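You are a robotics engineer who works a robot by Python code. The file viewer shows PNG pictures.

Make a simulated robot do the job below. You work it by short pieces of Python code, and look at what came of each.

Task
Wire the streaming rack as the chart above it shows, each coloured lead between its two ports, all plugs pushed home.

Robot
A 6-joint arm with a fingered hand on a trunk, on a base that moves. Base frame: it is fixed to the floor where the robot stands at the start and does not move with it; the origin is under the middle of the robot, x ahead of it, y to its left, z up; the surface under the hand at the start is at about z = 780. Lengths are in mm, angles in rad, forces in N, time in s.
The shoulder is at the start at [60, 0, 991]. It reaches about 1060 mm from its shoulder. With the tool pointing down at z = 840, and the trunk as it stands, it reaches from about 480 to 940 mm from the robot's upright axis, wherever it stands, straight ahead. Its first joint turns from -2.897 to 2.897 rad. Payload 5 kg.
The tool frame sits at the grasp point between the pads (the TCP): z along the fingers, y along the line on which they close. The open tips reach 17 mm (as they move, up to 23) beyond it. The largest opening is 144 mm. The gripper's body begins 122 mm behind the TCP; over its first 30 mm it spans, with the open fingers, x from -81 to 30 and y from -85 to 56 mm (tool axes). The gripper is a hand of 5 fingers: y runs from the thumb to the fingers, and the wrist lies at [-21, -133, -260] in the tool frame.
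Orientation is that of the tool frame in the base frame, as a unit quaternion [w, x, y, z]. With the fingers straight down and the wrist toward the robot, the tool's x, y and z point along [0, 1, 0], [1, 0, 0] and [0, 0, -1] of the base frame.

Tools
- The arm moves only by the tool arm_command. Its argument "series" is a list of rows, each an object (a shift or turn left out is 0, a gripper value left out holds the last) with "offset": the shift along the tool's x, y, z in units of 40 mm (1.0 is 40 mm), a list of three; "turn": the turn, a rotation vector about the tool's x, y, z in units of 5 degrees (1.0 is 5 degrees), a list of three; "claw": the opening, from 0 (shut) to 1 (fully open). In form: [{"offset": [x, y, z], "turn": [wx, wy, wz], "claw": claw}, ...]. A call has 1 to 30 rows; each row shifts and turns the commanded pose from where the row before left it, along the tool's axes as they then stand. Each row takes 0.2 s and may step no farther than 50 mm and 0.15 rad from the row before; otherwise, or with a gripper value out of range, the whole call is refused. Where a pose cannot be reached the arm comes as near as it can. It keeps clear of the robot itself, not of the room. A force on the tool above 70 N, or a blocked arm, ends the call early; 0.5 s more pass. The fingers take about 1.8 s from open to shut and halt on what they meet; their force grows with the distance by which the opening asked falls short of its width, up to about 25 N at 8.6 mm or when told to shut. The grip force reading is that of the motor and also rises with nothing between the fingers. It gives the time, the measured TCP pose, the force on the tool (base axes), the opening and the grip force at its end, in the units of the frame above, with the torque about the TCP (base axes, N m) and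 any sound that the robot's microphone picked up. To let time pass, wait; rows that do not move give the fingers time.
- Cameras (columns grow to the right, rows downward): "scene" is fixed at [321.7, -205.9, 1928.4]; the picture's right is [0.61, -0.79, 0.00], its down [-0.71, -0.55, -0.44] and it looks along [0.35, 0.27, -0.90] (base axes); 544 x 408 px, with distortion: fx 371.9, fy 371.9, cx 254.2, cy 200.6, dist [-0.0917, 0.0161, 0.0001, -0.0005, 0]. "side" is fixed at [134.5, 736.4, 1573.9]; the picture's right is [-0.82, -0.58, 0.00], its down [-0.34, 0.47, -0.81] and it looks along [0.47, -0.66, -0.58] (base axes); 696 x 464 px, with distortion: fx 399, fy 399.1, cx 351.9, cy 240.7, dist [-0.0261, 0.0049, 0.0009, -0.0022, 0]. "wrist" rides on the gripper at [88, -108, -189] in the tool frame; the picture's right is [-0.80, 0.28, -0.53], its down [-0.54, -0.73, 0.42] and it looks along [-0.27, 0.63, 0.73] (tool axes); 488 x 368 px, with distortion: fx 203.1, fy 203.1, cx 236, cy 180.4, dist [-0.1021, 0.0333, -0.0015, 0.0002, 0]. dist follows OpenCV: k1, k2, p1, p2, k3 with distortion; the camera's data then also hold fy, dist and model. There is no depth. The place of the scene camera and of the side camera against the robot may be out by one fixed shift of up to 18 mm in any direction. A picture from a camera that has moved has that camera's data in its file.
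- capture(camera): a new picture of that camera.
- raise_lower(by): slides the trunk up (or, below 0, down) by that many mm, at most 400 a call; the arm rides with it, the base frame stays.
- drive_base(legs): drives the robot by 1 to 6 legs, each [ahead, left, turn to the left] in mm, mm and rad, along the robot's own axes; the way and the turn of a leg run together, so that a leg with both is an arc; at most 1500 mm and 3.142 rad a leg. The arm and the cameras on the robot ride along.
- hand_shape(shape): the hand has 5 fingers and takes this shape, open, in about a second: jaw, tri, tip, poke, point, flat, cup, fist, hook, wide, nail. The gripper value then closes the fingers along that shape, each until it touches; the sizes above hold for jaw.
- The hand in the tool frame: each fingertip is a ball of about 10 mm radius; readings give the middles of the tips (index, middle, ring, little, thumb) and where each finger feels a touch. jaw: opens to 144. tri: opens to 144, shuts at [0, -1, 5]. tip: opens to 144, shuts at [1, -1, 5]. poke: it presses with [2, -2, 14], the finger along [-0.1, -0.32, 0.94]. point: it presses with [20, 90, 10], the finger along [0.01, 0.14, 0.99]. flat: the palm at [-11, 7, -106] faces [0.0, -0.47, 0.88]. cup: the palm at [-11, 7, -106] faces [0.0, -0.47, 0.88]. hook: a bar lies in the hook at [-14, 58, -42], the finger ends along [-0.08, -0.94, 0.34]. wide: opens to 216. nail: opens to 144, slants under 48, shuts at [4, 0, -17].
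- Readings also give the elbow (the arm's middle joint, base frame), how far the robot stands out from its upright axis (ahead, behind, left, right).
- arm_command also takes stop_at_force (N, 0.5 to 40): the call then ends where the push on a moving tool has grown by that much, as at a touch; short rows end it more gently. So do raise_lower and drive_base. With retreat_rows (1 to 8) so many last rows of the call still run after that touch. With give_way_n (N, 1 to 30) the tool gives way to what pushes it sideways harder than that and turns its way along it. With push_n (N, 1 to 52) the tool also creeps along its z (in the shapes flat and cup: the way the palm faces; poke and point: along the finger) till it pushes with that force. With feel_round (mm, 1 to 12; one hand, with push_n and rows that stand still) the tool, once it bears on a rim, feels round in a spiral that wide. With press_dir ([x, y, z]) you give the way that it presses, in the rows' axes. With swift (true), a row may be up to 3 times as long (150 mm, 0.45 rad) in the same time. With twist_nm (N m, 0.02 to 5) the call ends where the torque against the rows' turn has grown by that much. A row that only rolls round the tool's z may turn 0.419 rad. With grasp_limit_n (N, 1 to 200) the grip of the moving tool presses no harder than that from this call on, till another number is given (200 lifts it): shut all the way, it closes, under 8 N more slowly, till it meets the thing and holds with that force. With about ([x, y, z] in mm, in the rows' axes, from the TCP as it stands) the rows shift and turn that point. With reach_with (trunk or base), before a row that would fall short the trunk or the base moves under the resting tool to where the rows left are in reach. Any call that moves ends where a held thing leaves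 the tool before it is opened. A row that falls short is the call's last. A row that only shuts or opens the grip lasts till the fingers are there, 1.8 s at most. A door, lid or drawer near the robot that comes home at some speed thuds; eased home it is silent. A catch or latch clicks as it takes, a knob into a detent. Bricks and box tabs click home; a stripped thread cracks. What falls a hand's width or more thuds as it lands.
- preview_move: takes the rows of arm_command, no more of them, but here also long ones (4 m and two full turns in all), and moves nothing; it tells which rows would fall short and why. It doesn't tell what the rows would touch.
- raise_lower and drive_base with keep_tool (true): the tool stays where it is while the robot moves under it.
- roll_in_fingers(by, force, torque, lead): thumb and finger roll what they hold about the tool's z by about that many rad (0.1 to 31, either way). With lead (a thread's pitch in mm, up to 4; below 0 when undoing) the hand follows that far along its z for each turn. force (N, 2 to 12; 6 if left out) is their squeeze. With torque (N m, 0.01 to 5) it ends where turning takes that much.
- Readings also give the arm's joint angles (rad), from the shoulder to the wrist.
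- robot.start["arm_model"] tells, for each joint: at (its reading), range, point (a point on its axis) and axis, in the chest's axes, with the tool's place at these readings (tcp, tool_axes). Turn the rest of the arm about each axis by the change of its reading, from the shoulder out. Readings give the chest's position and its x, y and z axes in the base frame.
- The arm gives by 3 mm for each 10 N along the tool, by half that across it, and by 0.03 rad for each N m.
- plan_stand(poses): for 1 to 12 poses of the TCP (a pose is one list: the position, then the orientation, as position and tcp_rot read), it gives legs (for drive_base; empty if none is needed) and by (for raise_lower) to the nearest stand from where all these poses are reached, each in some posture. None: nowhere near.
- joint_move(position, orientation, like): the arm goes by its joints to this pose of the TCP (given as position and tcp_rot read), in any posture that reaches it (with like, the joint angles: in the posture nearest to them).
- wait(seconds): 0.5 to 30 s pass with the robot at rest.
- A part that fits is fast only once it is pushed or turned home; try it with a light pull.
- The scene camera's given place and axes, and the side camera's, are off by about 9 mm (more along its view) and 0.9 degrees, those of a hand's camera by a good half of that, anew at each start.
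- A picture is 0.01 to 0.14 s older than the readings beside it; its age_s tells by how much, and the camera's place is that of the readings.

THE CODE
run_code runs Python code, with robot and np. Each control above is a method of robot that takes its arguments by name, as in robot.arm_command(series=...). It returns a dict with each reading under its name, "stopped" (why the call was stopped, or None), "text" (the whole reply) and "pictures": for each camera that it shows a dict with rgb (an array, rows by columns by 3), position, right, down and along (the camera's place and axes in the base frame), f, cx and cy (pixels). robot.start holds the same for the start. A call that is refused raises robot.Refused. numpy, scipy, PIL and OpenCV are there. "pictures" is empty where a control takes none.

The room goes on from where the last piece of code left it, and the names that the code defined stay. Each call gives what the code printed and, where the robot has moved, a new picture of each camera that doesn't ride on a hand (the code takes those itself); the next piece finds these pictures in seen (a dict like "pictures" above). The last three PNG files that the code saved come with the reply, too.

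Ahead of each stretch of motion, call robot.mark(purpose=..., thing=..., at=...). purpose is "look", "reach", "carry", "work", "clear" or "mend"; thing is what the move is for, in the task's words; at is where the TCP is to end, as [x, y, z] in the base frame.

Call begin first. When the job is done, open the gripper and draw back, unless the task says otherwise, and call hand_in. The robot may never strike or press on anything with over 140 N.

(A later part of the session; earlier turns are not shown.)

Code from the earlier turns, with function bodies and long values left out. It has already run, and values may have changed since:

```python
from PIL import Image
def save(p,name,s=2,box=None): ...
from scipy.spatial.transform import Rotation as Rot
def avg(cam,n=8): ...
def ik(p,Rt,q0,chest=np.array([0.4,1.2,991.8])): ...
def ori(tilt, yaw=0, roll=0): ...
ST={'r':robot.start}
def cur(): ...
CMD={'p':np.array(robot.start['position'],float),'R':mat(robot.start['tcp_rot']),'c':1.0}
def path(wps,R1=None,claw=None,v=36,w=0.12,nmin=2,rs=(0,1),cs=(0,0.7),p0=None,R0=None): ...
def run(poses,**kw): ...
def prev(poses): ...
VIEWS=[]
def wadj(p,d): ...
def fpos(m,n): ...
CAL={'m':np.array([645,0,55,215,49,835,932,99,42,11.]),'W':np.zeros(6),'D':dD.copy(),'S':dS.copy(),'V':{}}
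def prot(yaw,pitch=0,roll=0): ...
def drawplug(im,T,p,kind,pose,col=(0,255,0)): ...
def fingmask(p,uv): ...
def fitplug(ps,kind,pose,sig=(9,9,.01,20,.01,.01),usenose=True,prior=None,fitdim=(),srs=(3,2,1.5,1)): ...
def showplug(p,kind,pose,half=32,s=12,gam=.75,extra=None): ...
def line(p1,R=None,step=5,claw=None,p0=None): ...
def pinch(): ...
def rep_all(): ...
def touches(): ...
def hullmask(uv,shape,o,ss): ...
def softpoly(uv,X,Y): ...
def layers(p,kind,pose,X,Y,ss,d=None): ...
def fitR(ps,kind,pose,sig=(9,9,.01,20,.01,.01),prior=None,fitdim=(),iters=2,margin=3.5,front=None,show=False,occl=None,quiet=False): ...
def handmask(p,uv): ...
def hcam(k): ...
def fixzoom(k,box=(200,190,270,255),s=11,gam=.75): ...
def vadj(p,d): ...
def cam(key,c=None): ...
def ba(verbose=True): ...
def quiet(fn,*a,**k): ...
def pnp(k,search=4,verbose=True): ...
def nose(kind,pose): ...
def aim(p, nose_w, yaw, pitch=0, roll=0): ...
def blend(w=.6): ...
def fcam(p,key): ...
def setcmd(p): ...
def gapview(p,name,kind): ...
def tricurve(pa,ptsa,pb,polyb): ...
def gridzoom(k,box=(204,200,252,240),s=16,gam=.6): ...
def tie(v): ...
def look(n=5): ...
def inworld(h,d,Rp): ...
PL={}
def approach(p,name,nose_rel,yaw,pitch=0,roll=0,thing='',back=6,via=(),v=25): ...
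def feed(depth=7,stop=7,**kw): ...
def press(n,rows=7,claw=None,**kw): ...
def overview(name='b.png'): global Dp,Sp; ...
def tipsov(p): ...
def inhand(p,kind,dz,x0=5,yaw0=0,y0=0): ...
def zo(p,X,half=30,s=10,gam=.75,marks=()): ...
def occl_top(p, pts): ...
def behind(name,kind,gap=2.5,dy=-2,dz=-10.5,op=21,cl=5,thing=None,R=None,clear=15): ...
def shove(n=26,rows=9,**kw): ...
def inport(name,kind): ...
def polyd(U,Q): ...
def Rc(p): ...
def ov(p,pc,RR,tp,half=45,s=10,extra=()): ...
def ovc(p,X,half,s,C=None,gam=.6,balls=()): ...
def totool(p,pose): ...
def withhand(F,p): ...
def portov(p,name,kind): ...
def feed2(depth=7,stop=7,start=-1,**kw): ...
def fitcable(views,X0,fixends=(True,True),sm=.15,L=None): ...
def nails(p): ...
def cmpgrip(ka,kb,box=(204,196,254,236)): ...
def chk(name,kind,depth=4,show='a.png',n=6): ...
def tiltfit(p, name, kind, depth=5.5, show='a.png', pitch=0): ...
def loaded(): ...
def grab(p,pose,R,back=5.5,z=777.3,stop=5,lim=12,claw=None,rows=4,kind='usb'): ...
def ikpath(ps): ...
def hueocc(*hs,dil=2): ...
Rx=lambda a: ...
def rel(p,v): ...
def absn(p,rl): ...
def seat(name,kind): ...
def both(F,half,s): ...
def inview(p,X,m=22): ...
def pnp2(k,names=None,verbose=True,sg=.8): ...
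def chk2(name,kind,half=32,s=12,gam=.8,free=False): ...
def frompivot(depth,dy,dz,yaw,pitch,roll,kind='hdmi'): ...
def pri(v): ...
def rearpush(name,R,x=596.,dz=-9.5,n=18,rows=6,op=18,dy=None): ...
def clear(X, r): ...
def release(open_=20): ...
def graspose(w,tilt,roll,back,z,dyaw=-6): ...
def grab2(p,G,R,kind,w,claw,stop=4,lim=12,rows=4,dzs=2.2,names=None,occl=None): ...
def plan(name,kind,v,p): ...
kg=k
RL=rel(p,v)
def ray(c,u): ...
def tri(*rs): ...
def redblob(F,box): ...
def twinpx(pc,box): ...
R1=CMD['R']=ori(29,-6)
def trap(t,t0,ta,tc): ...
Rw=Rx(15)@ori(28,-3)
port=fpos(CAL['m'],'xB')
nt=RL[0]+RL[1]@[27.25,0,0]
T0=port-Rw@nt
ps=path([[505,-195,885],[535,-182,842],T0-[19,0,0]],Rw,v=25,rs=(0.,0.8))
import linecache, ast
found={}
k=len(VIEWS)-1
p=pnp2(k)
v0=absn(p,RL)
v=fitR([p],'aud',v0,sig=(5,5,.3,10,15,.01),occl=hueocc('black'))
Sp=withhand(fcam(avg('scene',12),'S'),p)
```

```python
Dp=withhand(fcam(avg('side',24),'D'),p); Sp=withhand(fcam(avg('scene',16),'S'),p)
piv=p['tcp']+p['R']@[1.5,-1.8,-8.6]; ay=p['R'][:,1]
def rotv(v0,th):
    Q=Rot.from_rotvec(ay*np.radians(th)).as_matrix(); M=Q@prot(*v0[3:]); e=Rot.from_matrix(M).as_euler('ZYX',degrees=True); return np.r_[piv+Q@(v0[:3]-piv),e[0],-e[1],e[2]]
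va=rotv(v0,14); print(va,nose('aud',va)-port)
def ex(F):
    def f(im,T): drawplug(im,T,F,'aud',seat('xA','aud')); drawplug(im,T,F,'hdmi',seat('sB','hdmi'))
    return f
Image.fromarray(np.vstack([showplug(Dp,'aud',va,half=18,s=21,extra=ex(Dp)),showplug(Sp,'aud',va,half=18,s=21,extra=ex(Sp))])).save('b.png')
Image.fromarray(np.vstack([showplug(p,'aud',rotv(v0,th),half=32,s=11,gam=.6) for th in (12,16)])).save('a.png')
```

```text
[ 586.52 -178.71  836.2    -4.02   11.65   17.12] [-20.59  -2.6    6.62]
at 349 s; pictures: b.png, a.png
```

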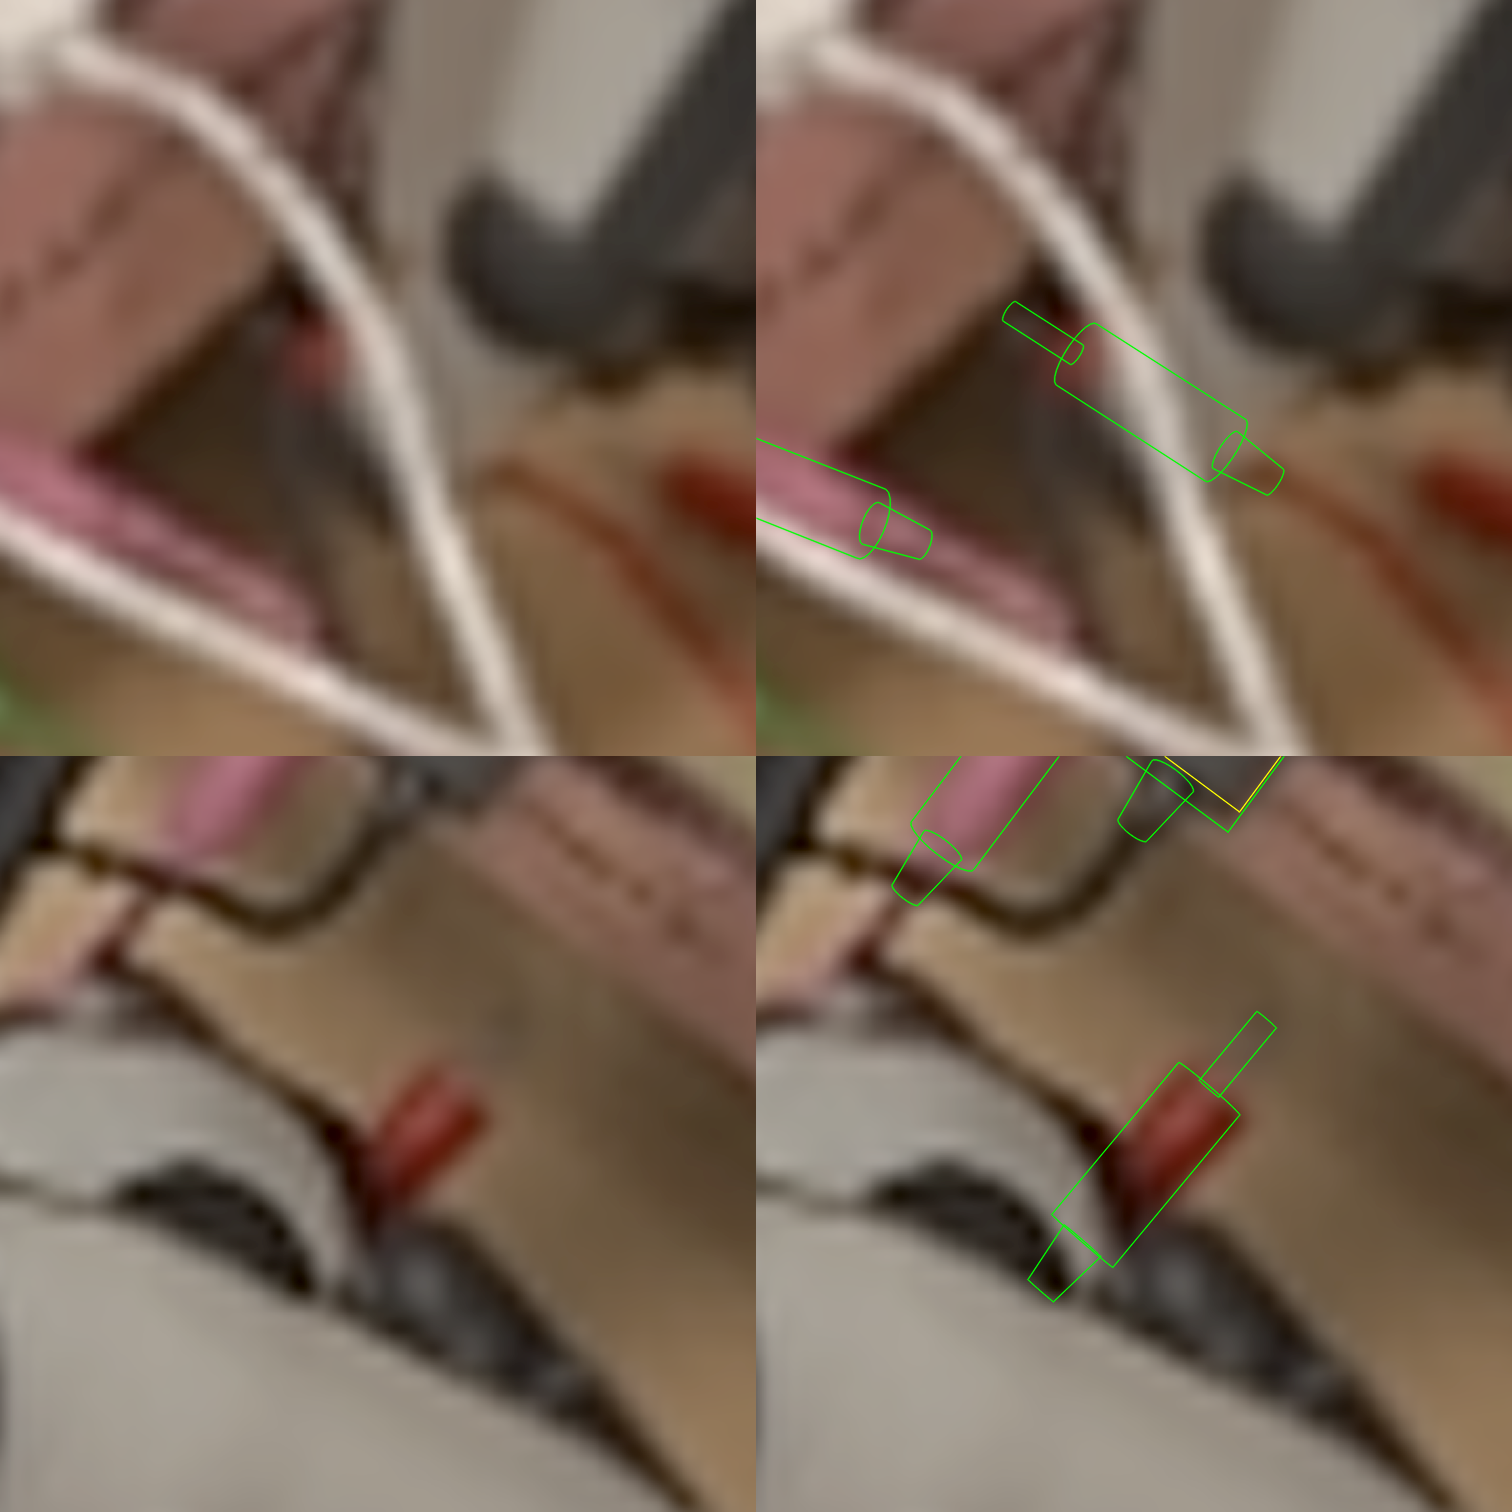

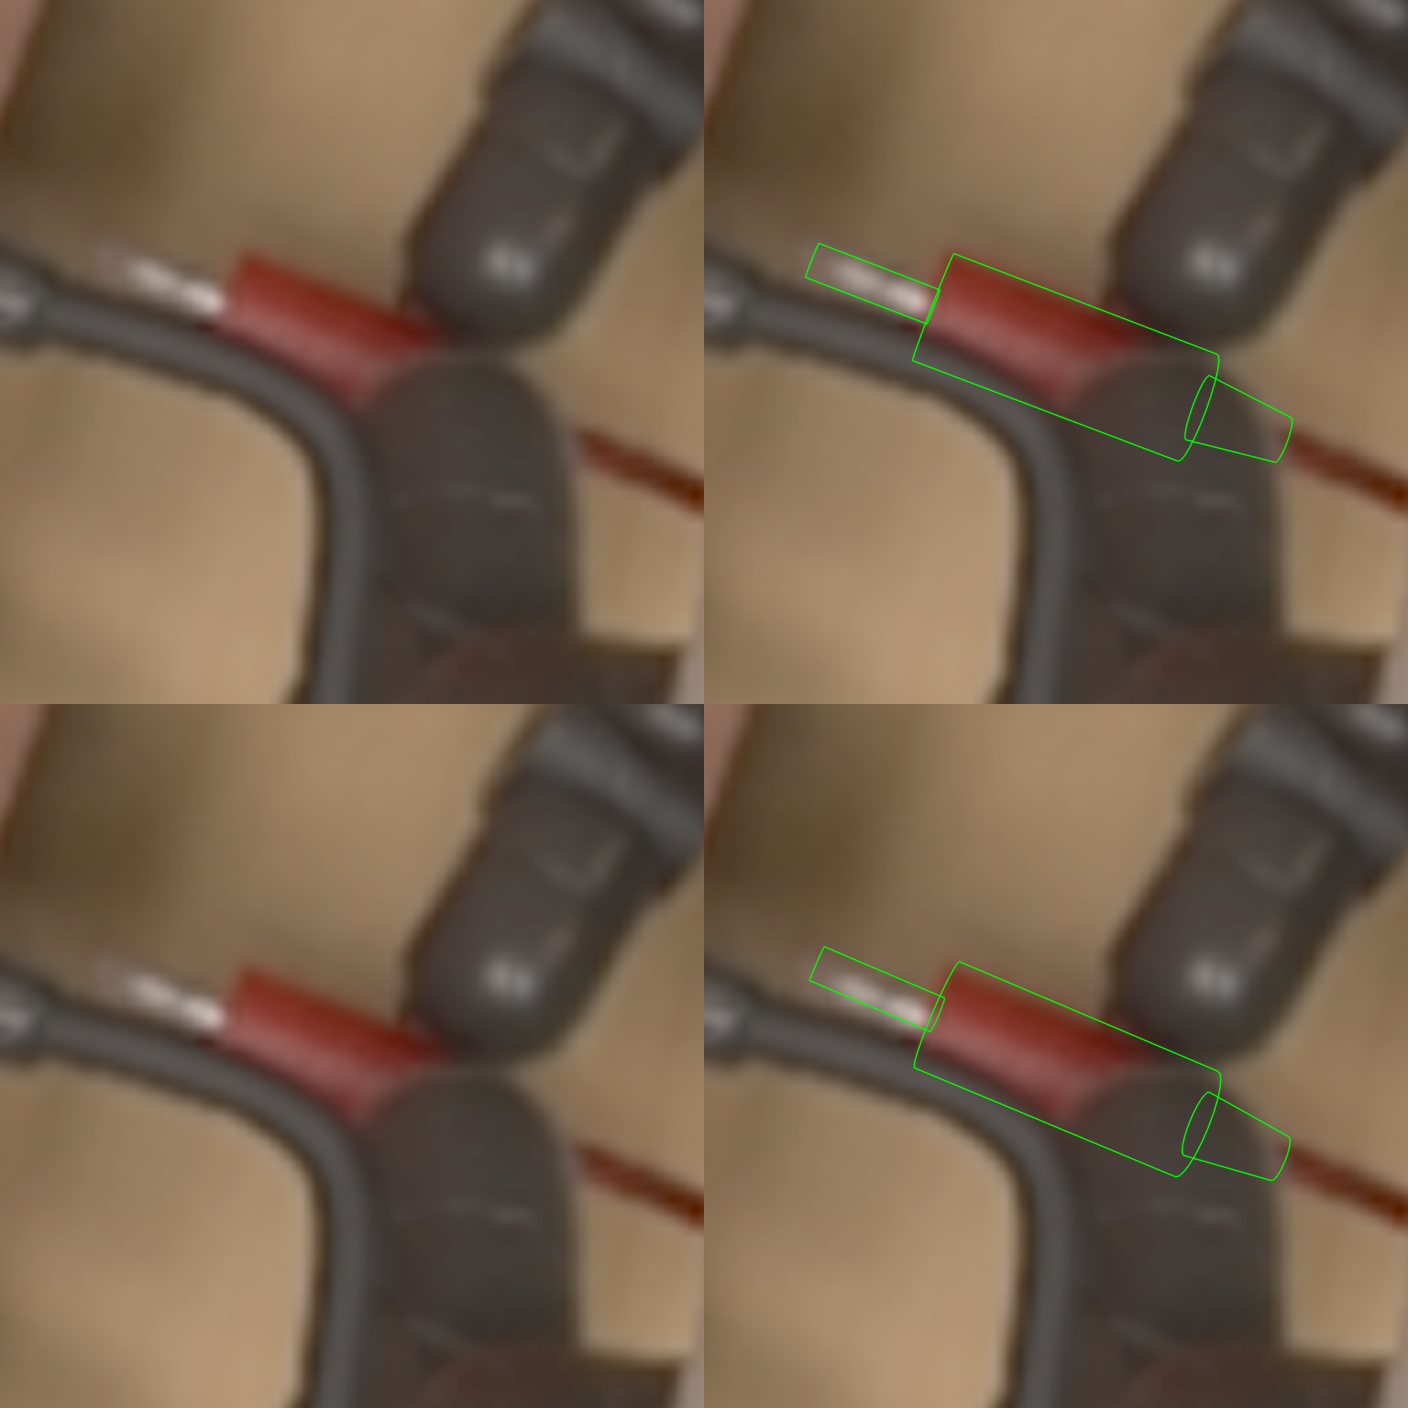

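```python
va=rotv(v0,12.5); nr=nose('aud',va)-p['tcp']; print(va,nr); RL=rel(p,va)
approach(p,'xB',nr,yaw=va[3],pitch=4.7,thing='red lead, first plug into mixer LINE B',back=4,v=12)
T0,Rw=PL['T0'],PL['Rw']
robot.mark(purpose='work',thing=PL['thing'],at=[float(x) for x in T0+[8,0,3]])
r=run([(T0+[d,.25*h,h],Rw,None) for d,h in((-1,0),(1,0),(3,.3),(5,1.2),(6.5,2.2),(8,3.))],stop_at_force=5); touches(); print('depth',cur()[0]-T0)
k=look(6); p=pnp2(k); v0=absn(p,RL); print('pred nose-port',nose('aud',v0)-port)
Sp=withhand(fcam(avg('scene',12),'S'),p)
Image.fromarray(np.vstack([showplug(p,'aud',v0,half=32,s=12,gam=.6,extra=portov(p,'xB','aud')),showplug(Sp,'aud',v0,half=16,s=24)])).save('a.png')
```

```text
[ 586.57 -178.65  835.97   -3.61   10.2    17.09] [33.41 -2.96 14.79]
t 350.1 p [595.6, -176.9, 823.9] F [-0.3, 0.1, -1.0] T [-0.05, -0.15, 0.04] open 1.0 grip 8.4 stop None
  > touch: [[1.8, 2.6, -8.7], -, -, -, [0.6, -8.1, -7.2]]
  > joints allow a turn about the tool's z of: [3.142, -0.349]
   meas-cmd [0.49 0.07 0.81] deg [-0.12 -0.13  0.01] tips [4.4, 10.0, -14.2] [2.9, -14.0, -16.9]
off [-3.51  0.07  0.81]
t 351.6 p [602.2, -177.7, 823.3] F [-3.7, 0.2, -0.4] T [-0.08, -0.33, 0.08] open 0.7 grip 11.8 stop stopped in row 5: the force on the tool changed by as much as was asked; the commanded pose now lies on the row's line, as far along as the tool got
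  > touch: [[0.4, 2.8, -7.7], -, -, -, [1.1, -8.2, -7.0]]
  > joints allow a turn about the tool's z of: [2.967, -0.349]
  > stopped in row 5: the force on the tool changed by as much as was asked; the commanded pose now lies on the row's line, as far along as the tool got
   meas-cmd [-4.91 -1.48 -2.79] deg [-0.32 -1.23  0.29] tips [4.4, 10.0, -14.2] [2.4, -14.1, -16.4]
touch world [[599.5, -182.3, 829.5], None, None, None, [600.4, -171.6, 832.0]]
depth [ 3.09 -0.73  0.21]
pnp2 124 ['sB', 'xA', 'sA'] 1 d [-1.61  0.64  1.18] sd [0.14 0.13 0.3 ] res [ 0.   0.1  0.  -0.1  0.1  0.4  0.  -0.3] true tcp [ 600.88 -177.79  823.74] cmd [ 607.11 -176.22  826.09]
pred nose-port [ 1.51 -0.57  1.37]
at 352 s; pictures: scene, side, a.png
```

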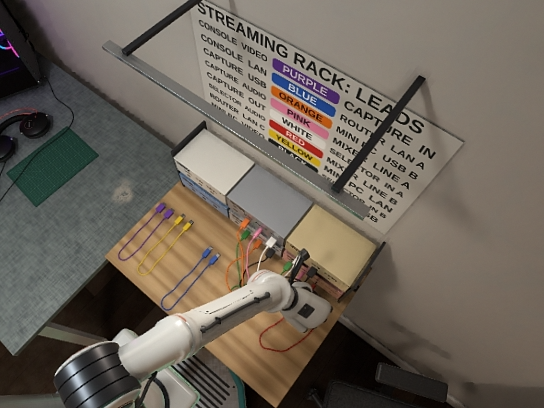

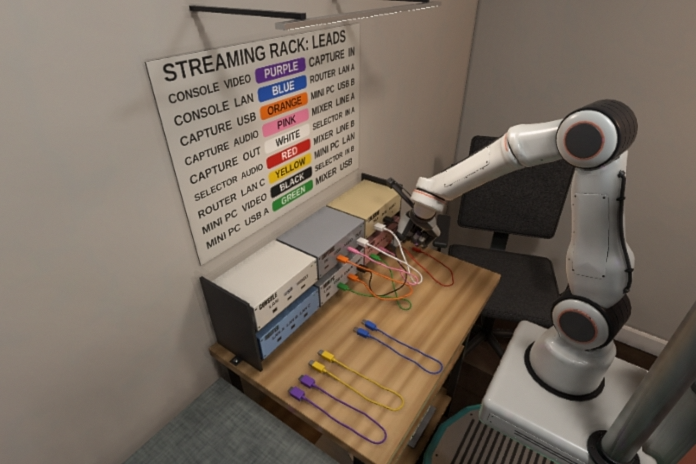

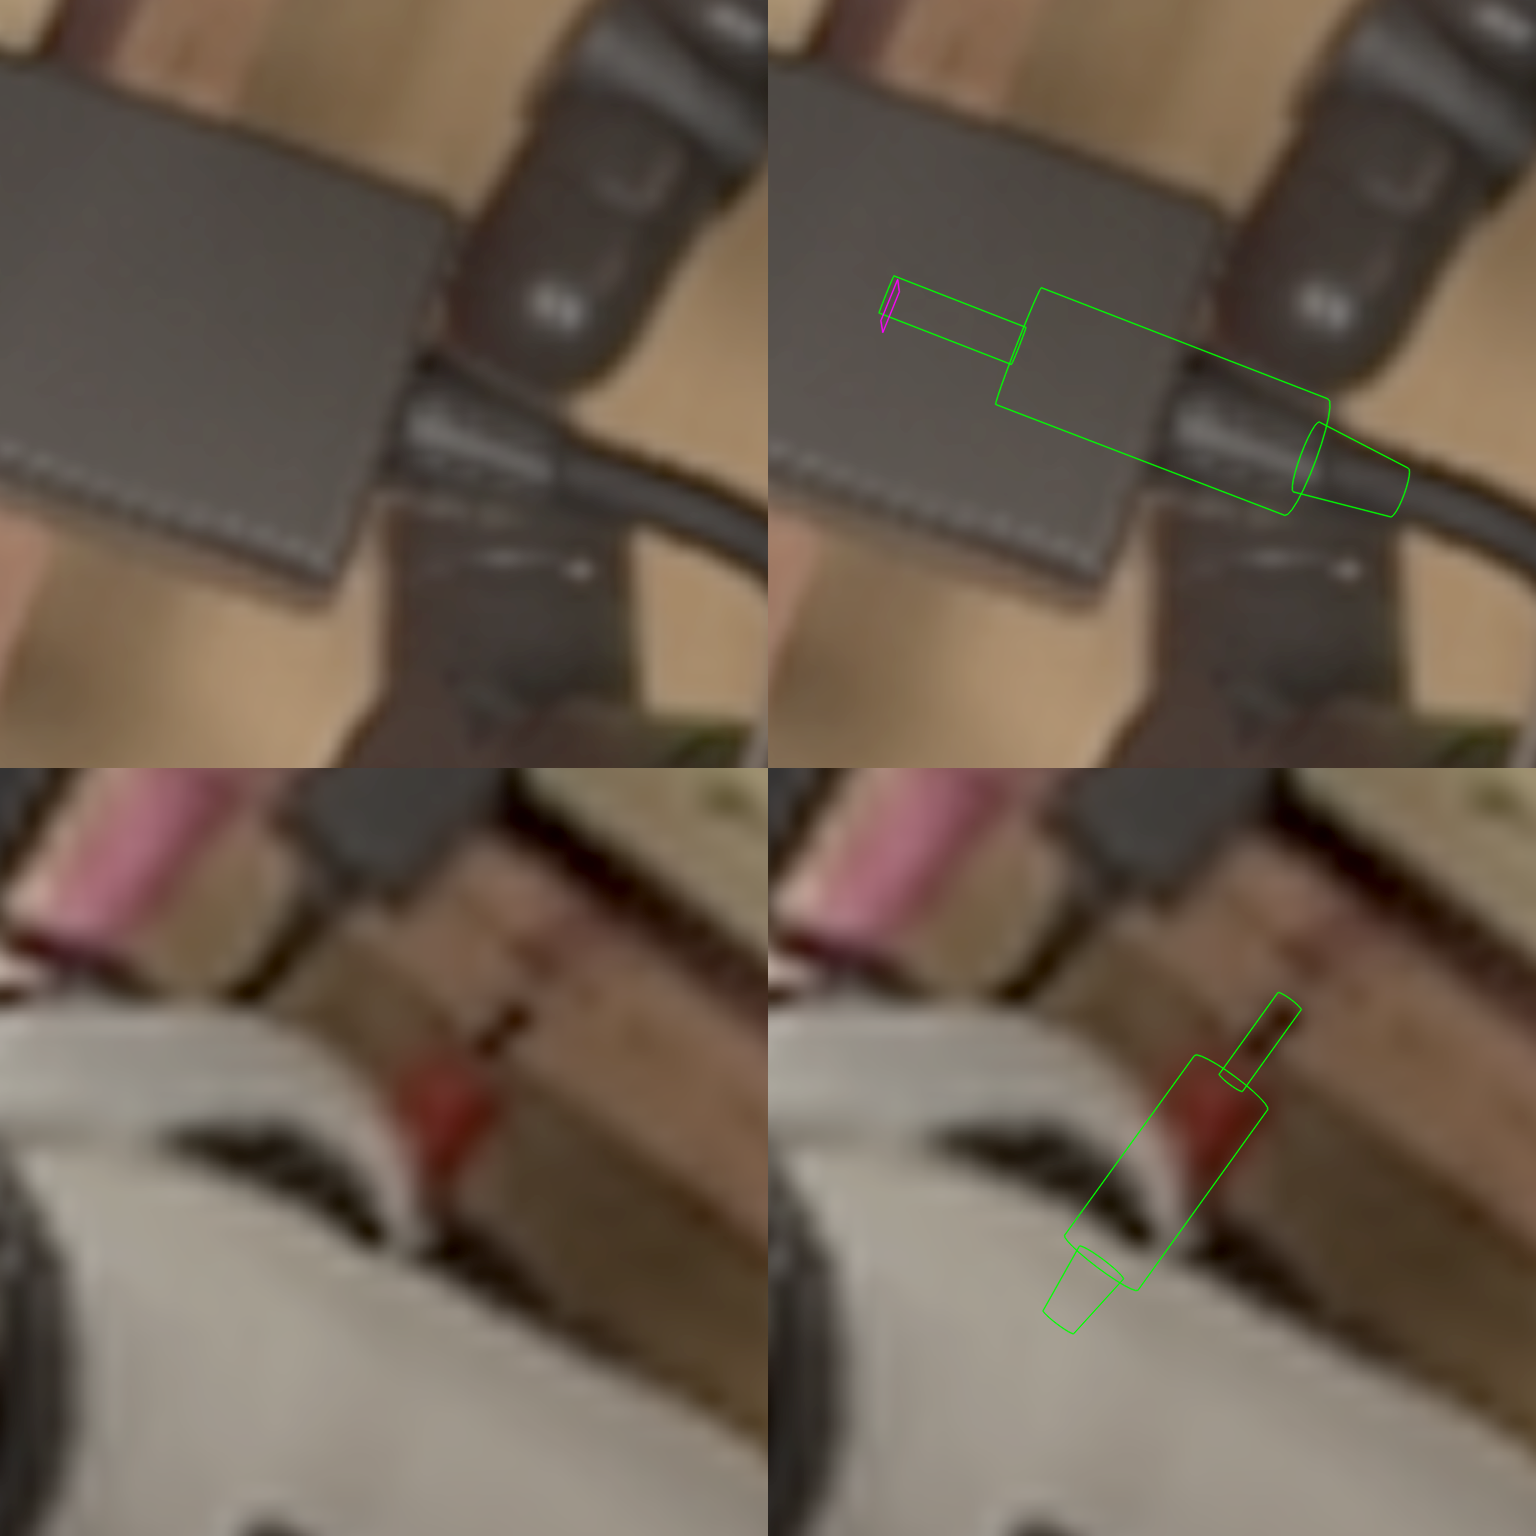

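```python
PV=np.array([1.,-2.5,-7.6])
def about(Pp,R,dt):  # pinch point Pp, lean back by dt about the pinch axis
    Rn=Rot.from_rotvec(R[:,1]*np.radians(dt)).as_matrix()@R; return (Pp-Rn@PV,Rn,None)
print(np.degrees(np.arcsin(about(np.zeros(3),Rw,5)[1][2,0])),np.degrees(np.arcsin(Rw[2,0])))
CMD['p']=T0+[3.,0,.3]; CMD['R']=Rw.copy(); P0=T0+Rw@PV
ps=[about(P0+[d,.25*h,h],Rw,a) for d,h,a in((4.3,.4,0),(5.6,.9,.5),(6.8,1.6,1.5),(8,2.4,3),(8.3,2.8,4))]
r=run(ps,stop_at_force=6); touches(); print('depth',cur()[0]+cur()[1]@PV-P0)
k=look(6); p=pnp2(k); v0=absn(p,RL); print('pred nose-port',nose('aud',v0)-port)
Sp=withhand(fcam(avg('scene',16),'S'),p); Dp=withhand(fcam(avg('side',16),'D'),p)
Image.fromarray(np.vstack([showplug(Sp,'aud',frompivot(6,0,0,0,0,0,'aud'),half=16,s=24),showplug(Dp,'aud',frompivot(6,0,0,0,0,0,'aud'),half=16,s=24)])).save('a.png'); save(p,'b.png',2)
```

```text
26.40017950752315 21.61549208231857
t 353.1 p [606.1, -175.9, 824.7] F [-5.7, 0.0, -1.8] T [-0.04, -0.33, 0.07] open 0.6 grip 12.2 stop None
  > touch: [[0.9, 2.8, -9.2], -, -, -, [0.2, -7.0, -7.9]]
  > joints allow a turn about the tool's z of: [3.142, -0.349]
   meas-cmd [-1.82  0.42 -1.34] deg [ 0.03 -0.27 -0.04] tips [4.4, 10.0, -14.2] [2.4, -14.1, -16.4]
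touch world [[602.7, -180.8, 832.3], None, None, None, [602.8, -171.0, 833.4]]
depth [6.44 1.12 1.45]
pnp2 125 ['sB', 'xA', 'sA'] 2 d [-1.31  0.06  1.14] sd [0.18 0.14 0.18] res [ 0.2  0.6 -2.6 -0.8  0.1 -0.  -0.2  0.3  0.6 -0.4] true tcp [ 605.95 -176.49  825.52] cmd [ 607.92 -176.32  826.04]
pred nose-port [ 5.83 -0.21  4.93]
at 353 s; pictures: scene, side, a.png, b.png
```

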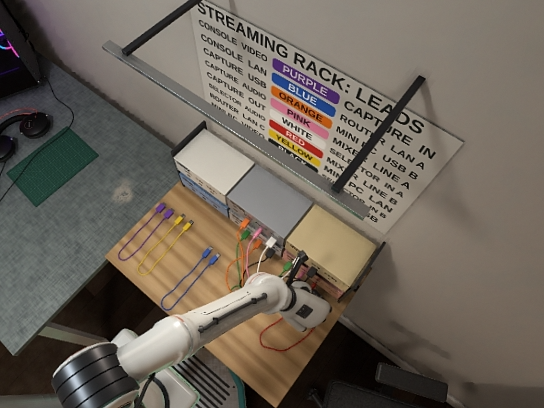

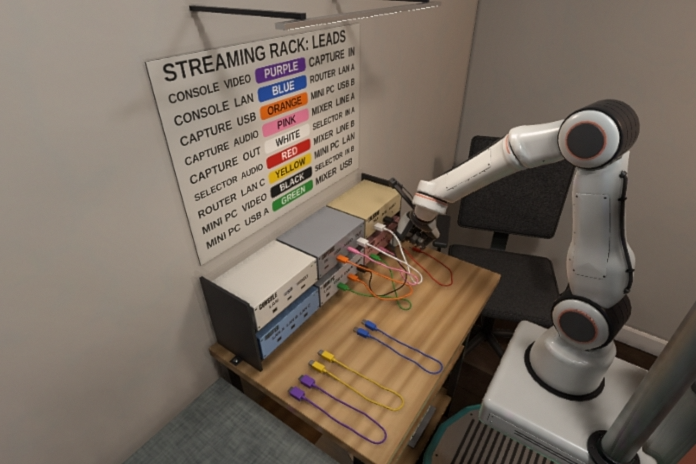

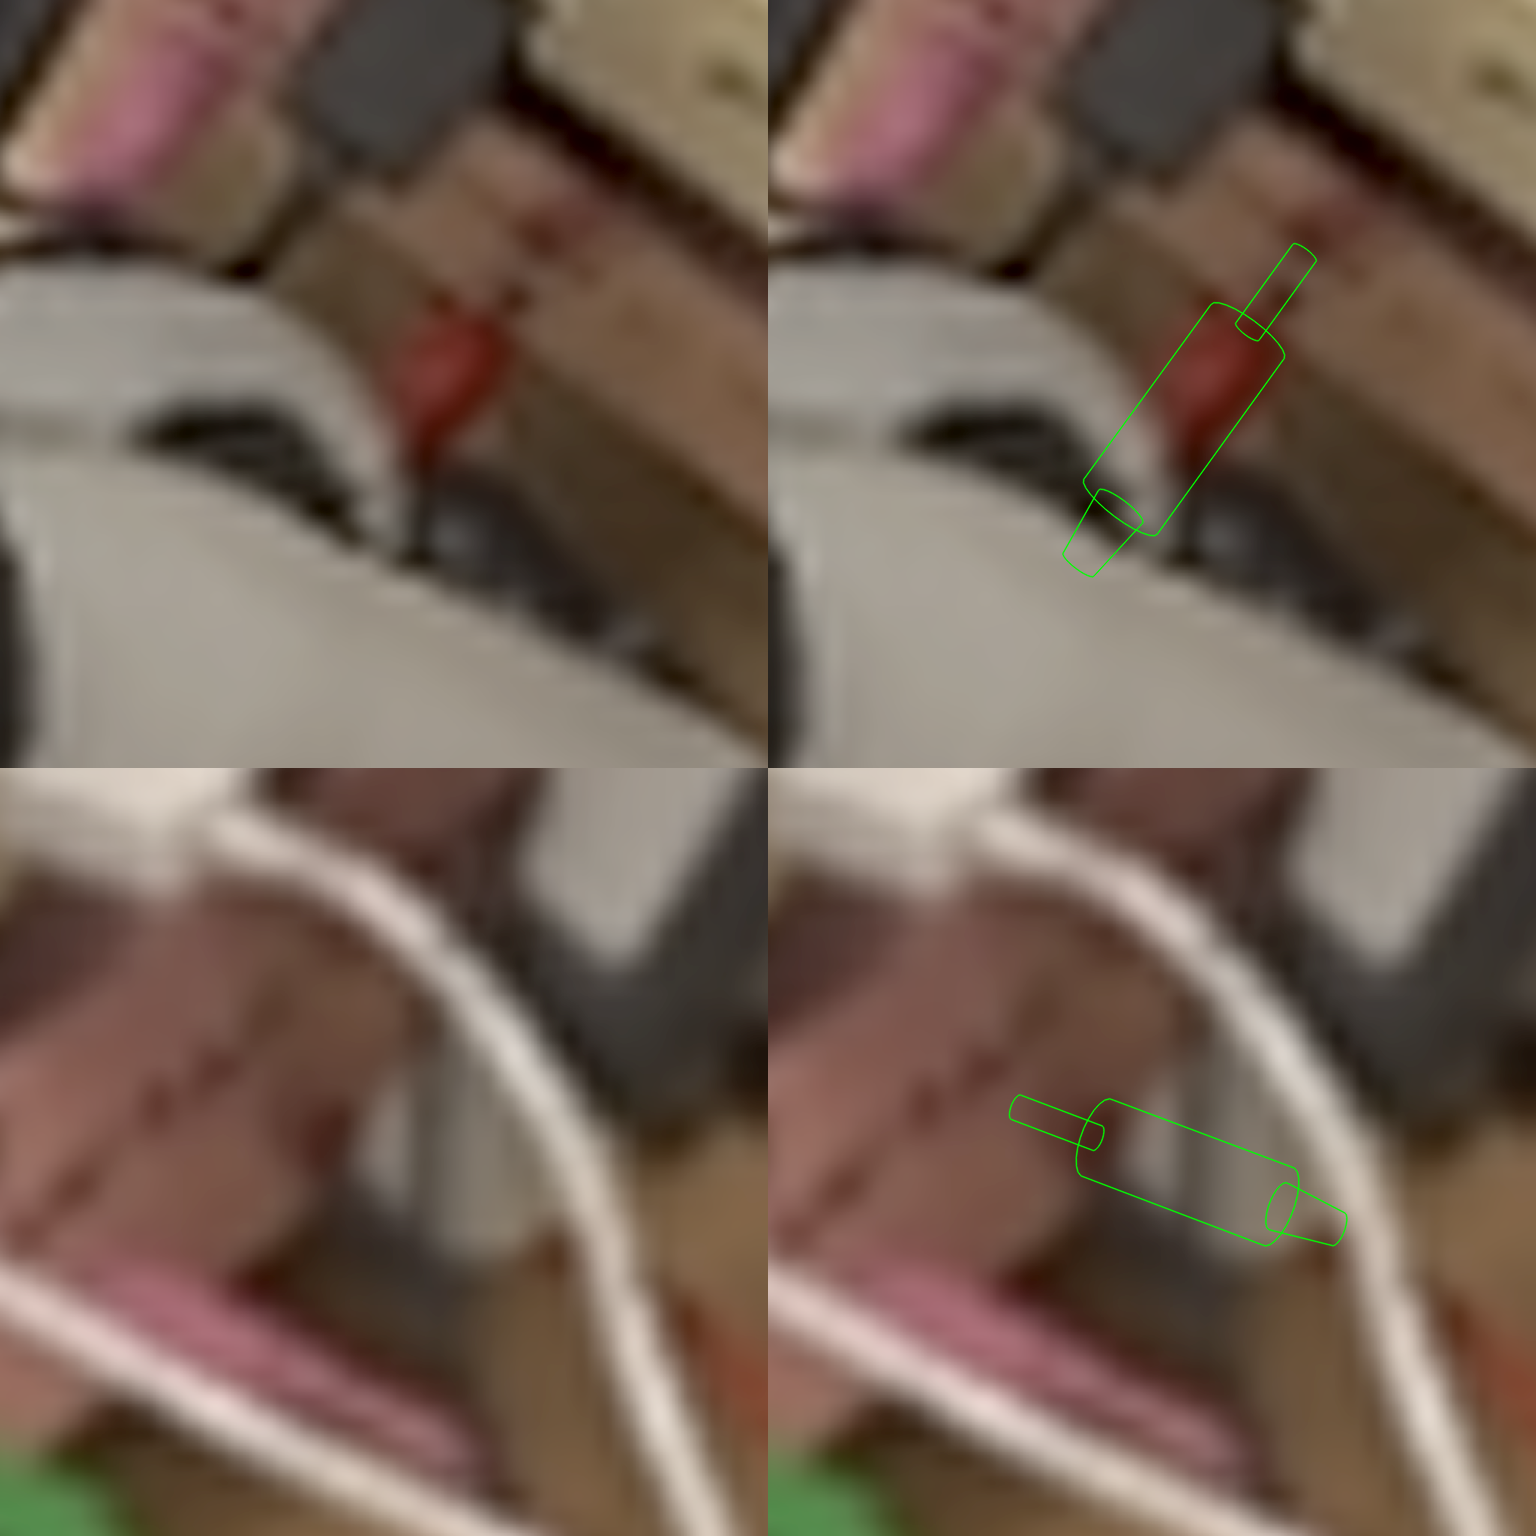

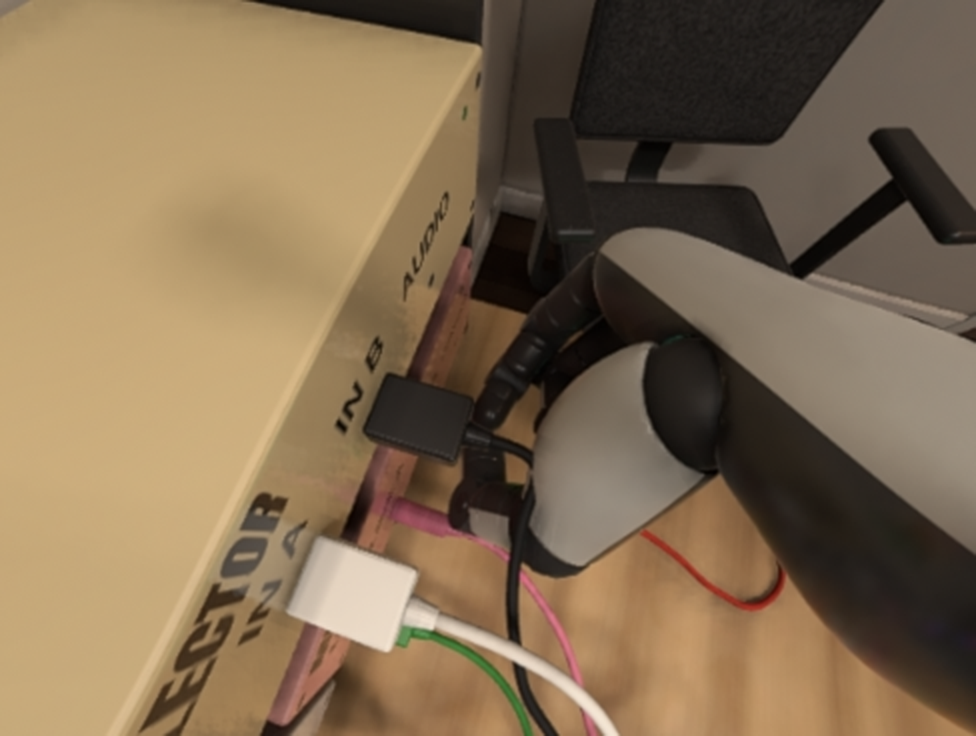

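```python
print(ST['r']['joint angles'])
ps=[about(P0+[d,.9,h],Rw,a) for d,h,a in((8.6,3.2,6),(9.5,3.5,8.5),(11,3.6,10.5),(13,3.6,12),(15,3.6,12.5),(17,3.6,12.5),(19,3.6,12.5),(19,3.6,12.5))]
ikpath(ps); print(ik(ps[-1][0],ps[-1][1],ST['r']['joint angles'])); prev(ps)
```

```text
[0.25, 0.18, 0.0, 2.157, -0.901, 0.506, 2.066]
max err 5.108371795873254e-12
(array([ 0.25,  0.18,  0.  ,  2.22, -1.23,  0.38,  2.55]), np.float64(3.753108862327192e-13))
every row is in reach
fingertips at the last pose, as now bent (base frame): [[615.0, -190.0, 839.0], [562.0, -189.0, 887.0], [537.0, -184.0, 882.0], [519.0, -180.0, 878.0], [612.0, -166.0, 845.0]]
at 353 s; pictures: scene, side
```

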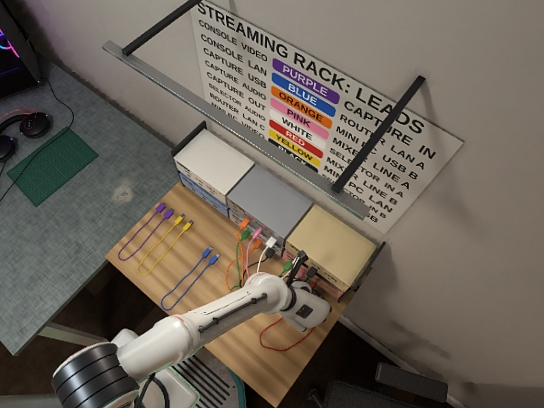

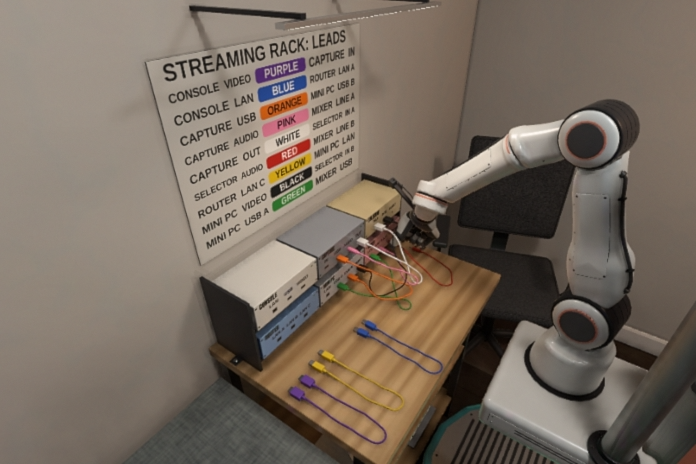

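```python
r=run(ps,grasp_limit_n=17,stop_at_force=14); touches(); print('depth',cur()[0]+cur()[1]@PV-P0)
k=look(6); p=pnp2(k)
Sp=withhand(fcam(avg('scene',16),'S'),p); Dp=withhand(fcam(avg('side',16),'D'),p)
Image.fromarray(np.vstack([showplug(Sp,'aud',frompivot(13,0,0,0,0,0,'aud'),half=16,s=24),showplug(p,'aud',frompivot(13,0,0,0,0,0,'aud'),half=32,s=12)])).save('a.png'); save(p,'b.png',2)
```

```text
t 355.1 p [618.3, -177.5, 827.8] F [-10.1, -2.8, -0.4] T [-0.02, -0.16, -0.09] open 0.3 grip 16.5 stop None
  > touch: [[4.6, 4.2, -6.9], -, -, -, [-0.1, -7.3, -8.9]]
  > joints allow a turn about the tool's z of: [3.491, 0.0]
   meas-cmd [-1.37 -1.25  0.53] deg [-0.19 -0.25 -0.42] tips [7.1, 10.2, -14.9] [1.2, -13.8, -18.1]
touch world [[618.0, -183.7, 834.7], None, None, None, [613.2, -172.2, 836.7]]
depth [17.61 -0.3   4.11]
pnp2 126 ['xUSB', 'sB', 'xA', 'sA'] 2 d [-1.28 -0.   -0.06] sd [0.18 0.12 0.3 ] res [-4.4 -1.4 -0.2  1.3 -1.1 -0.5  1.8 -0.2  0.  -0.6  0.6  1.2] true tcp [ 615.86 -177.57  826.97] cmd [ 619.67 -176.25  827.27]
at 355 s; pictures: scene, side, a.png, b.png
```

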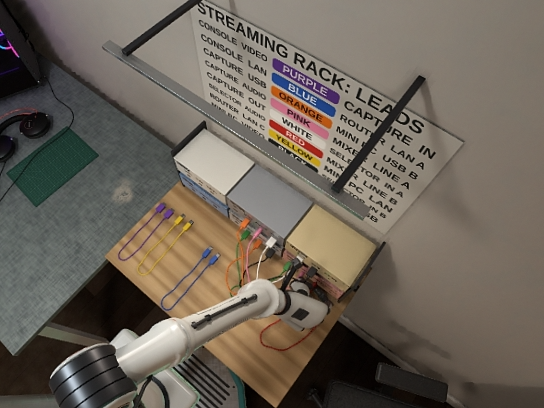

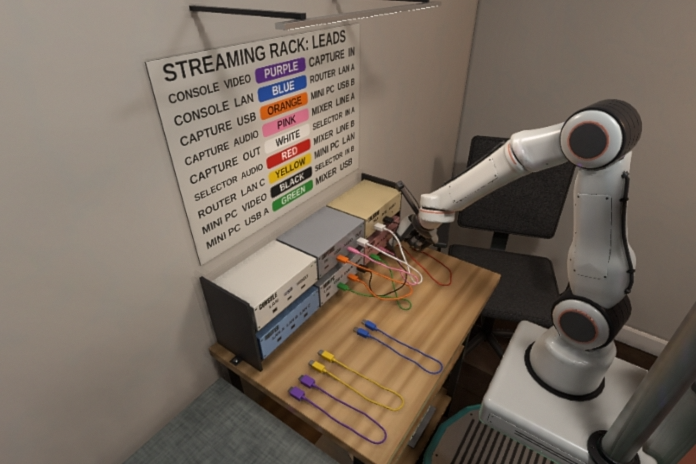

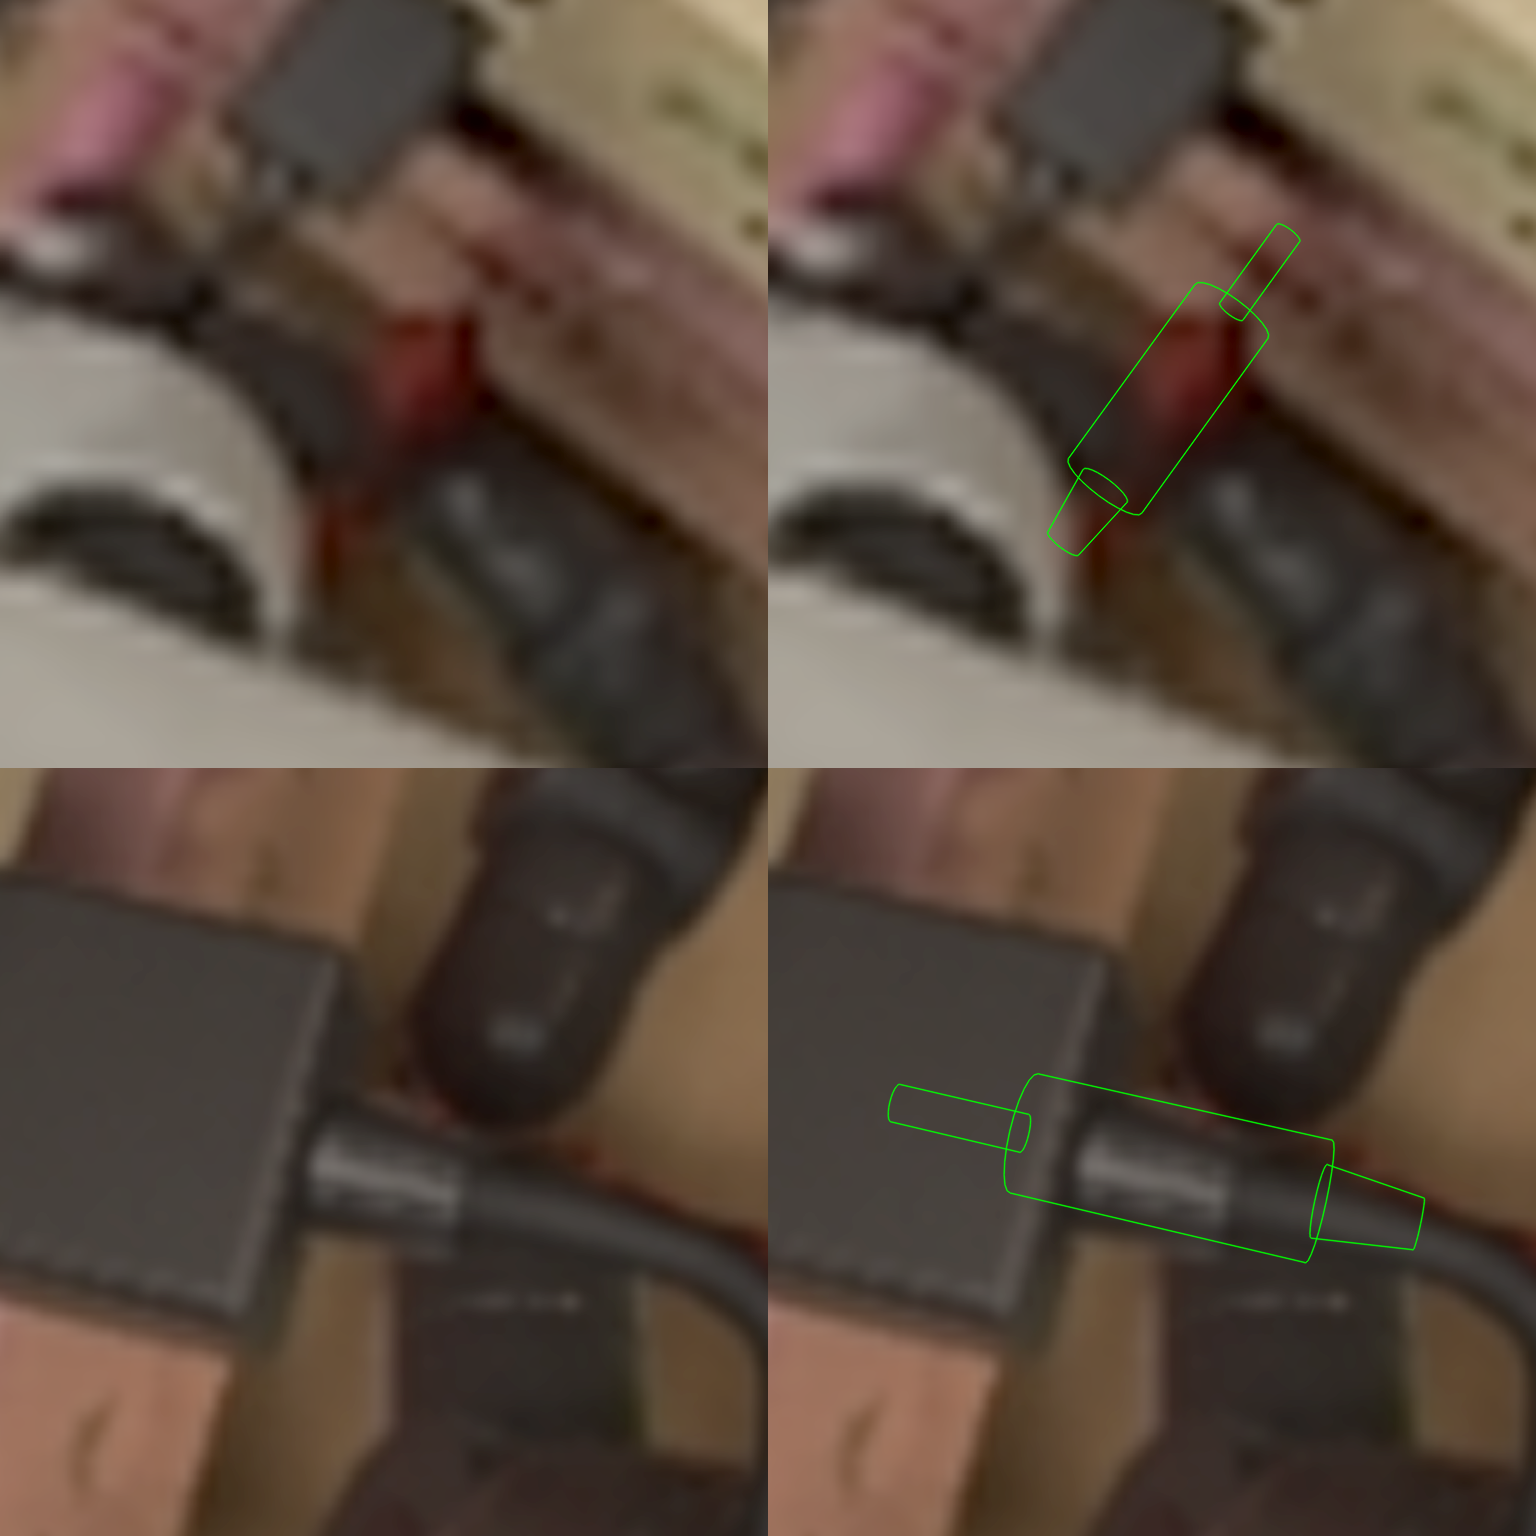

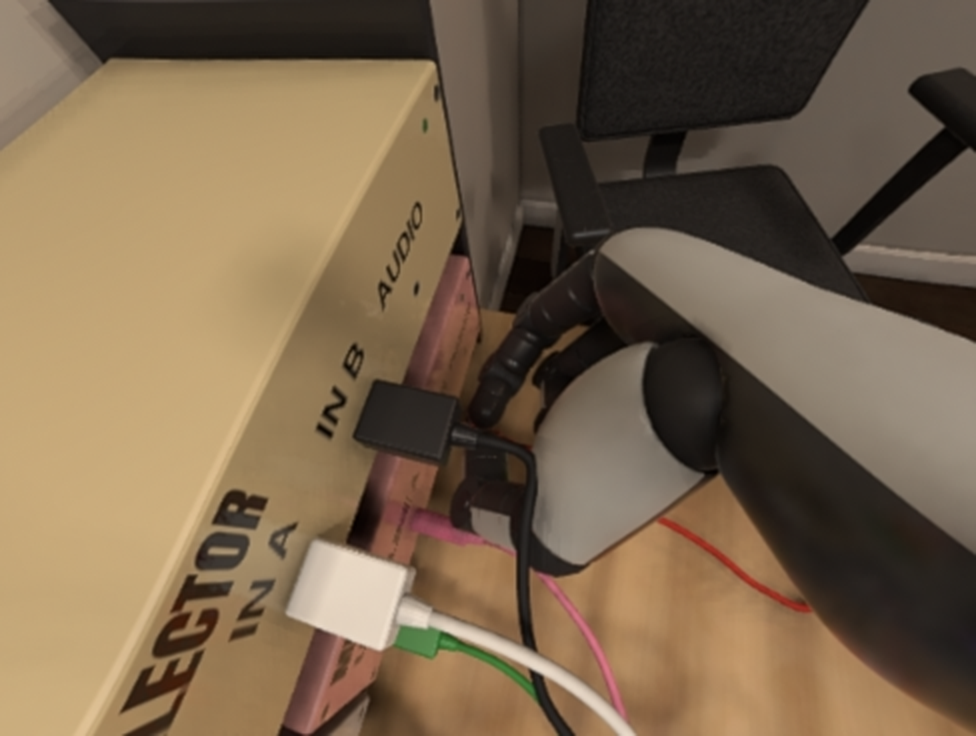

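```python
P=CMD['p']+[0,-1.,0]; R=CMD['R'].copy()
r=run([(P+[d,0,0],R,None) for d in (1.5,3,4.5,6,6)],grasp_limit_n=19,stop_at_force=12); touches()
k=look(6); p=pnp2(k)
Sp=withhand(fcam(avg('scene',16),'S'),p)
Image.fromarray(np.vstack([showplug(Sp,'aud',frompivot(13,0,0,0,0,0,'aud'),half=16,s=24),showplug(p,'aud',frompivot(13,0,0,0,0,0,'aud'),half=32,s=12)])).save('a.png')
```

```text
t 356.4 p [622.8, -176.6, 827.3] F [-12.1, 1.3, -0.2] T [-0.15, -0.38, -0.01] open 0.3 grip 19.2 stop None
  > touch: [[2.3, 4.1, -6.3], -, -, -, [0.2, -6.9, -8.9]]
  > joints allow a turn about the tool's z of: [3.491, 0.0]
   meas-cmd [-2.87  0.65  0.03] deg [-0.12 -0.74 -0.34] tips [7.1, 10.2, -14.9] [-0.5, -13.4, -18.0]
touch world [[620.9, -182.2, 832.5], None, None, None, [617.8, -171.8, 836.2]]
pnp2 127 ['xUSB', 'sB', 'xA', 'sA'] 1 d [-1.28 -0.13  1.14] sd [0.19 0.15 0.63] res [-0.1 -0.  -1.2  1.3  0.8  0.8  0.6 -0.3  0.  -2.4] true tcp [ 621.11 -178.11  826.92] cmd [ 625.67 -177.25  827.27]
at 356 s; pictures: scene, side, a.png
```

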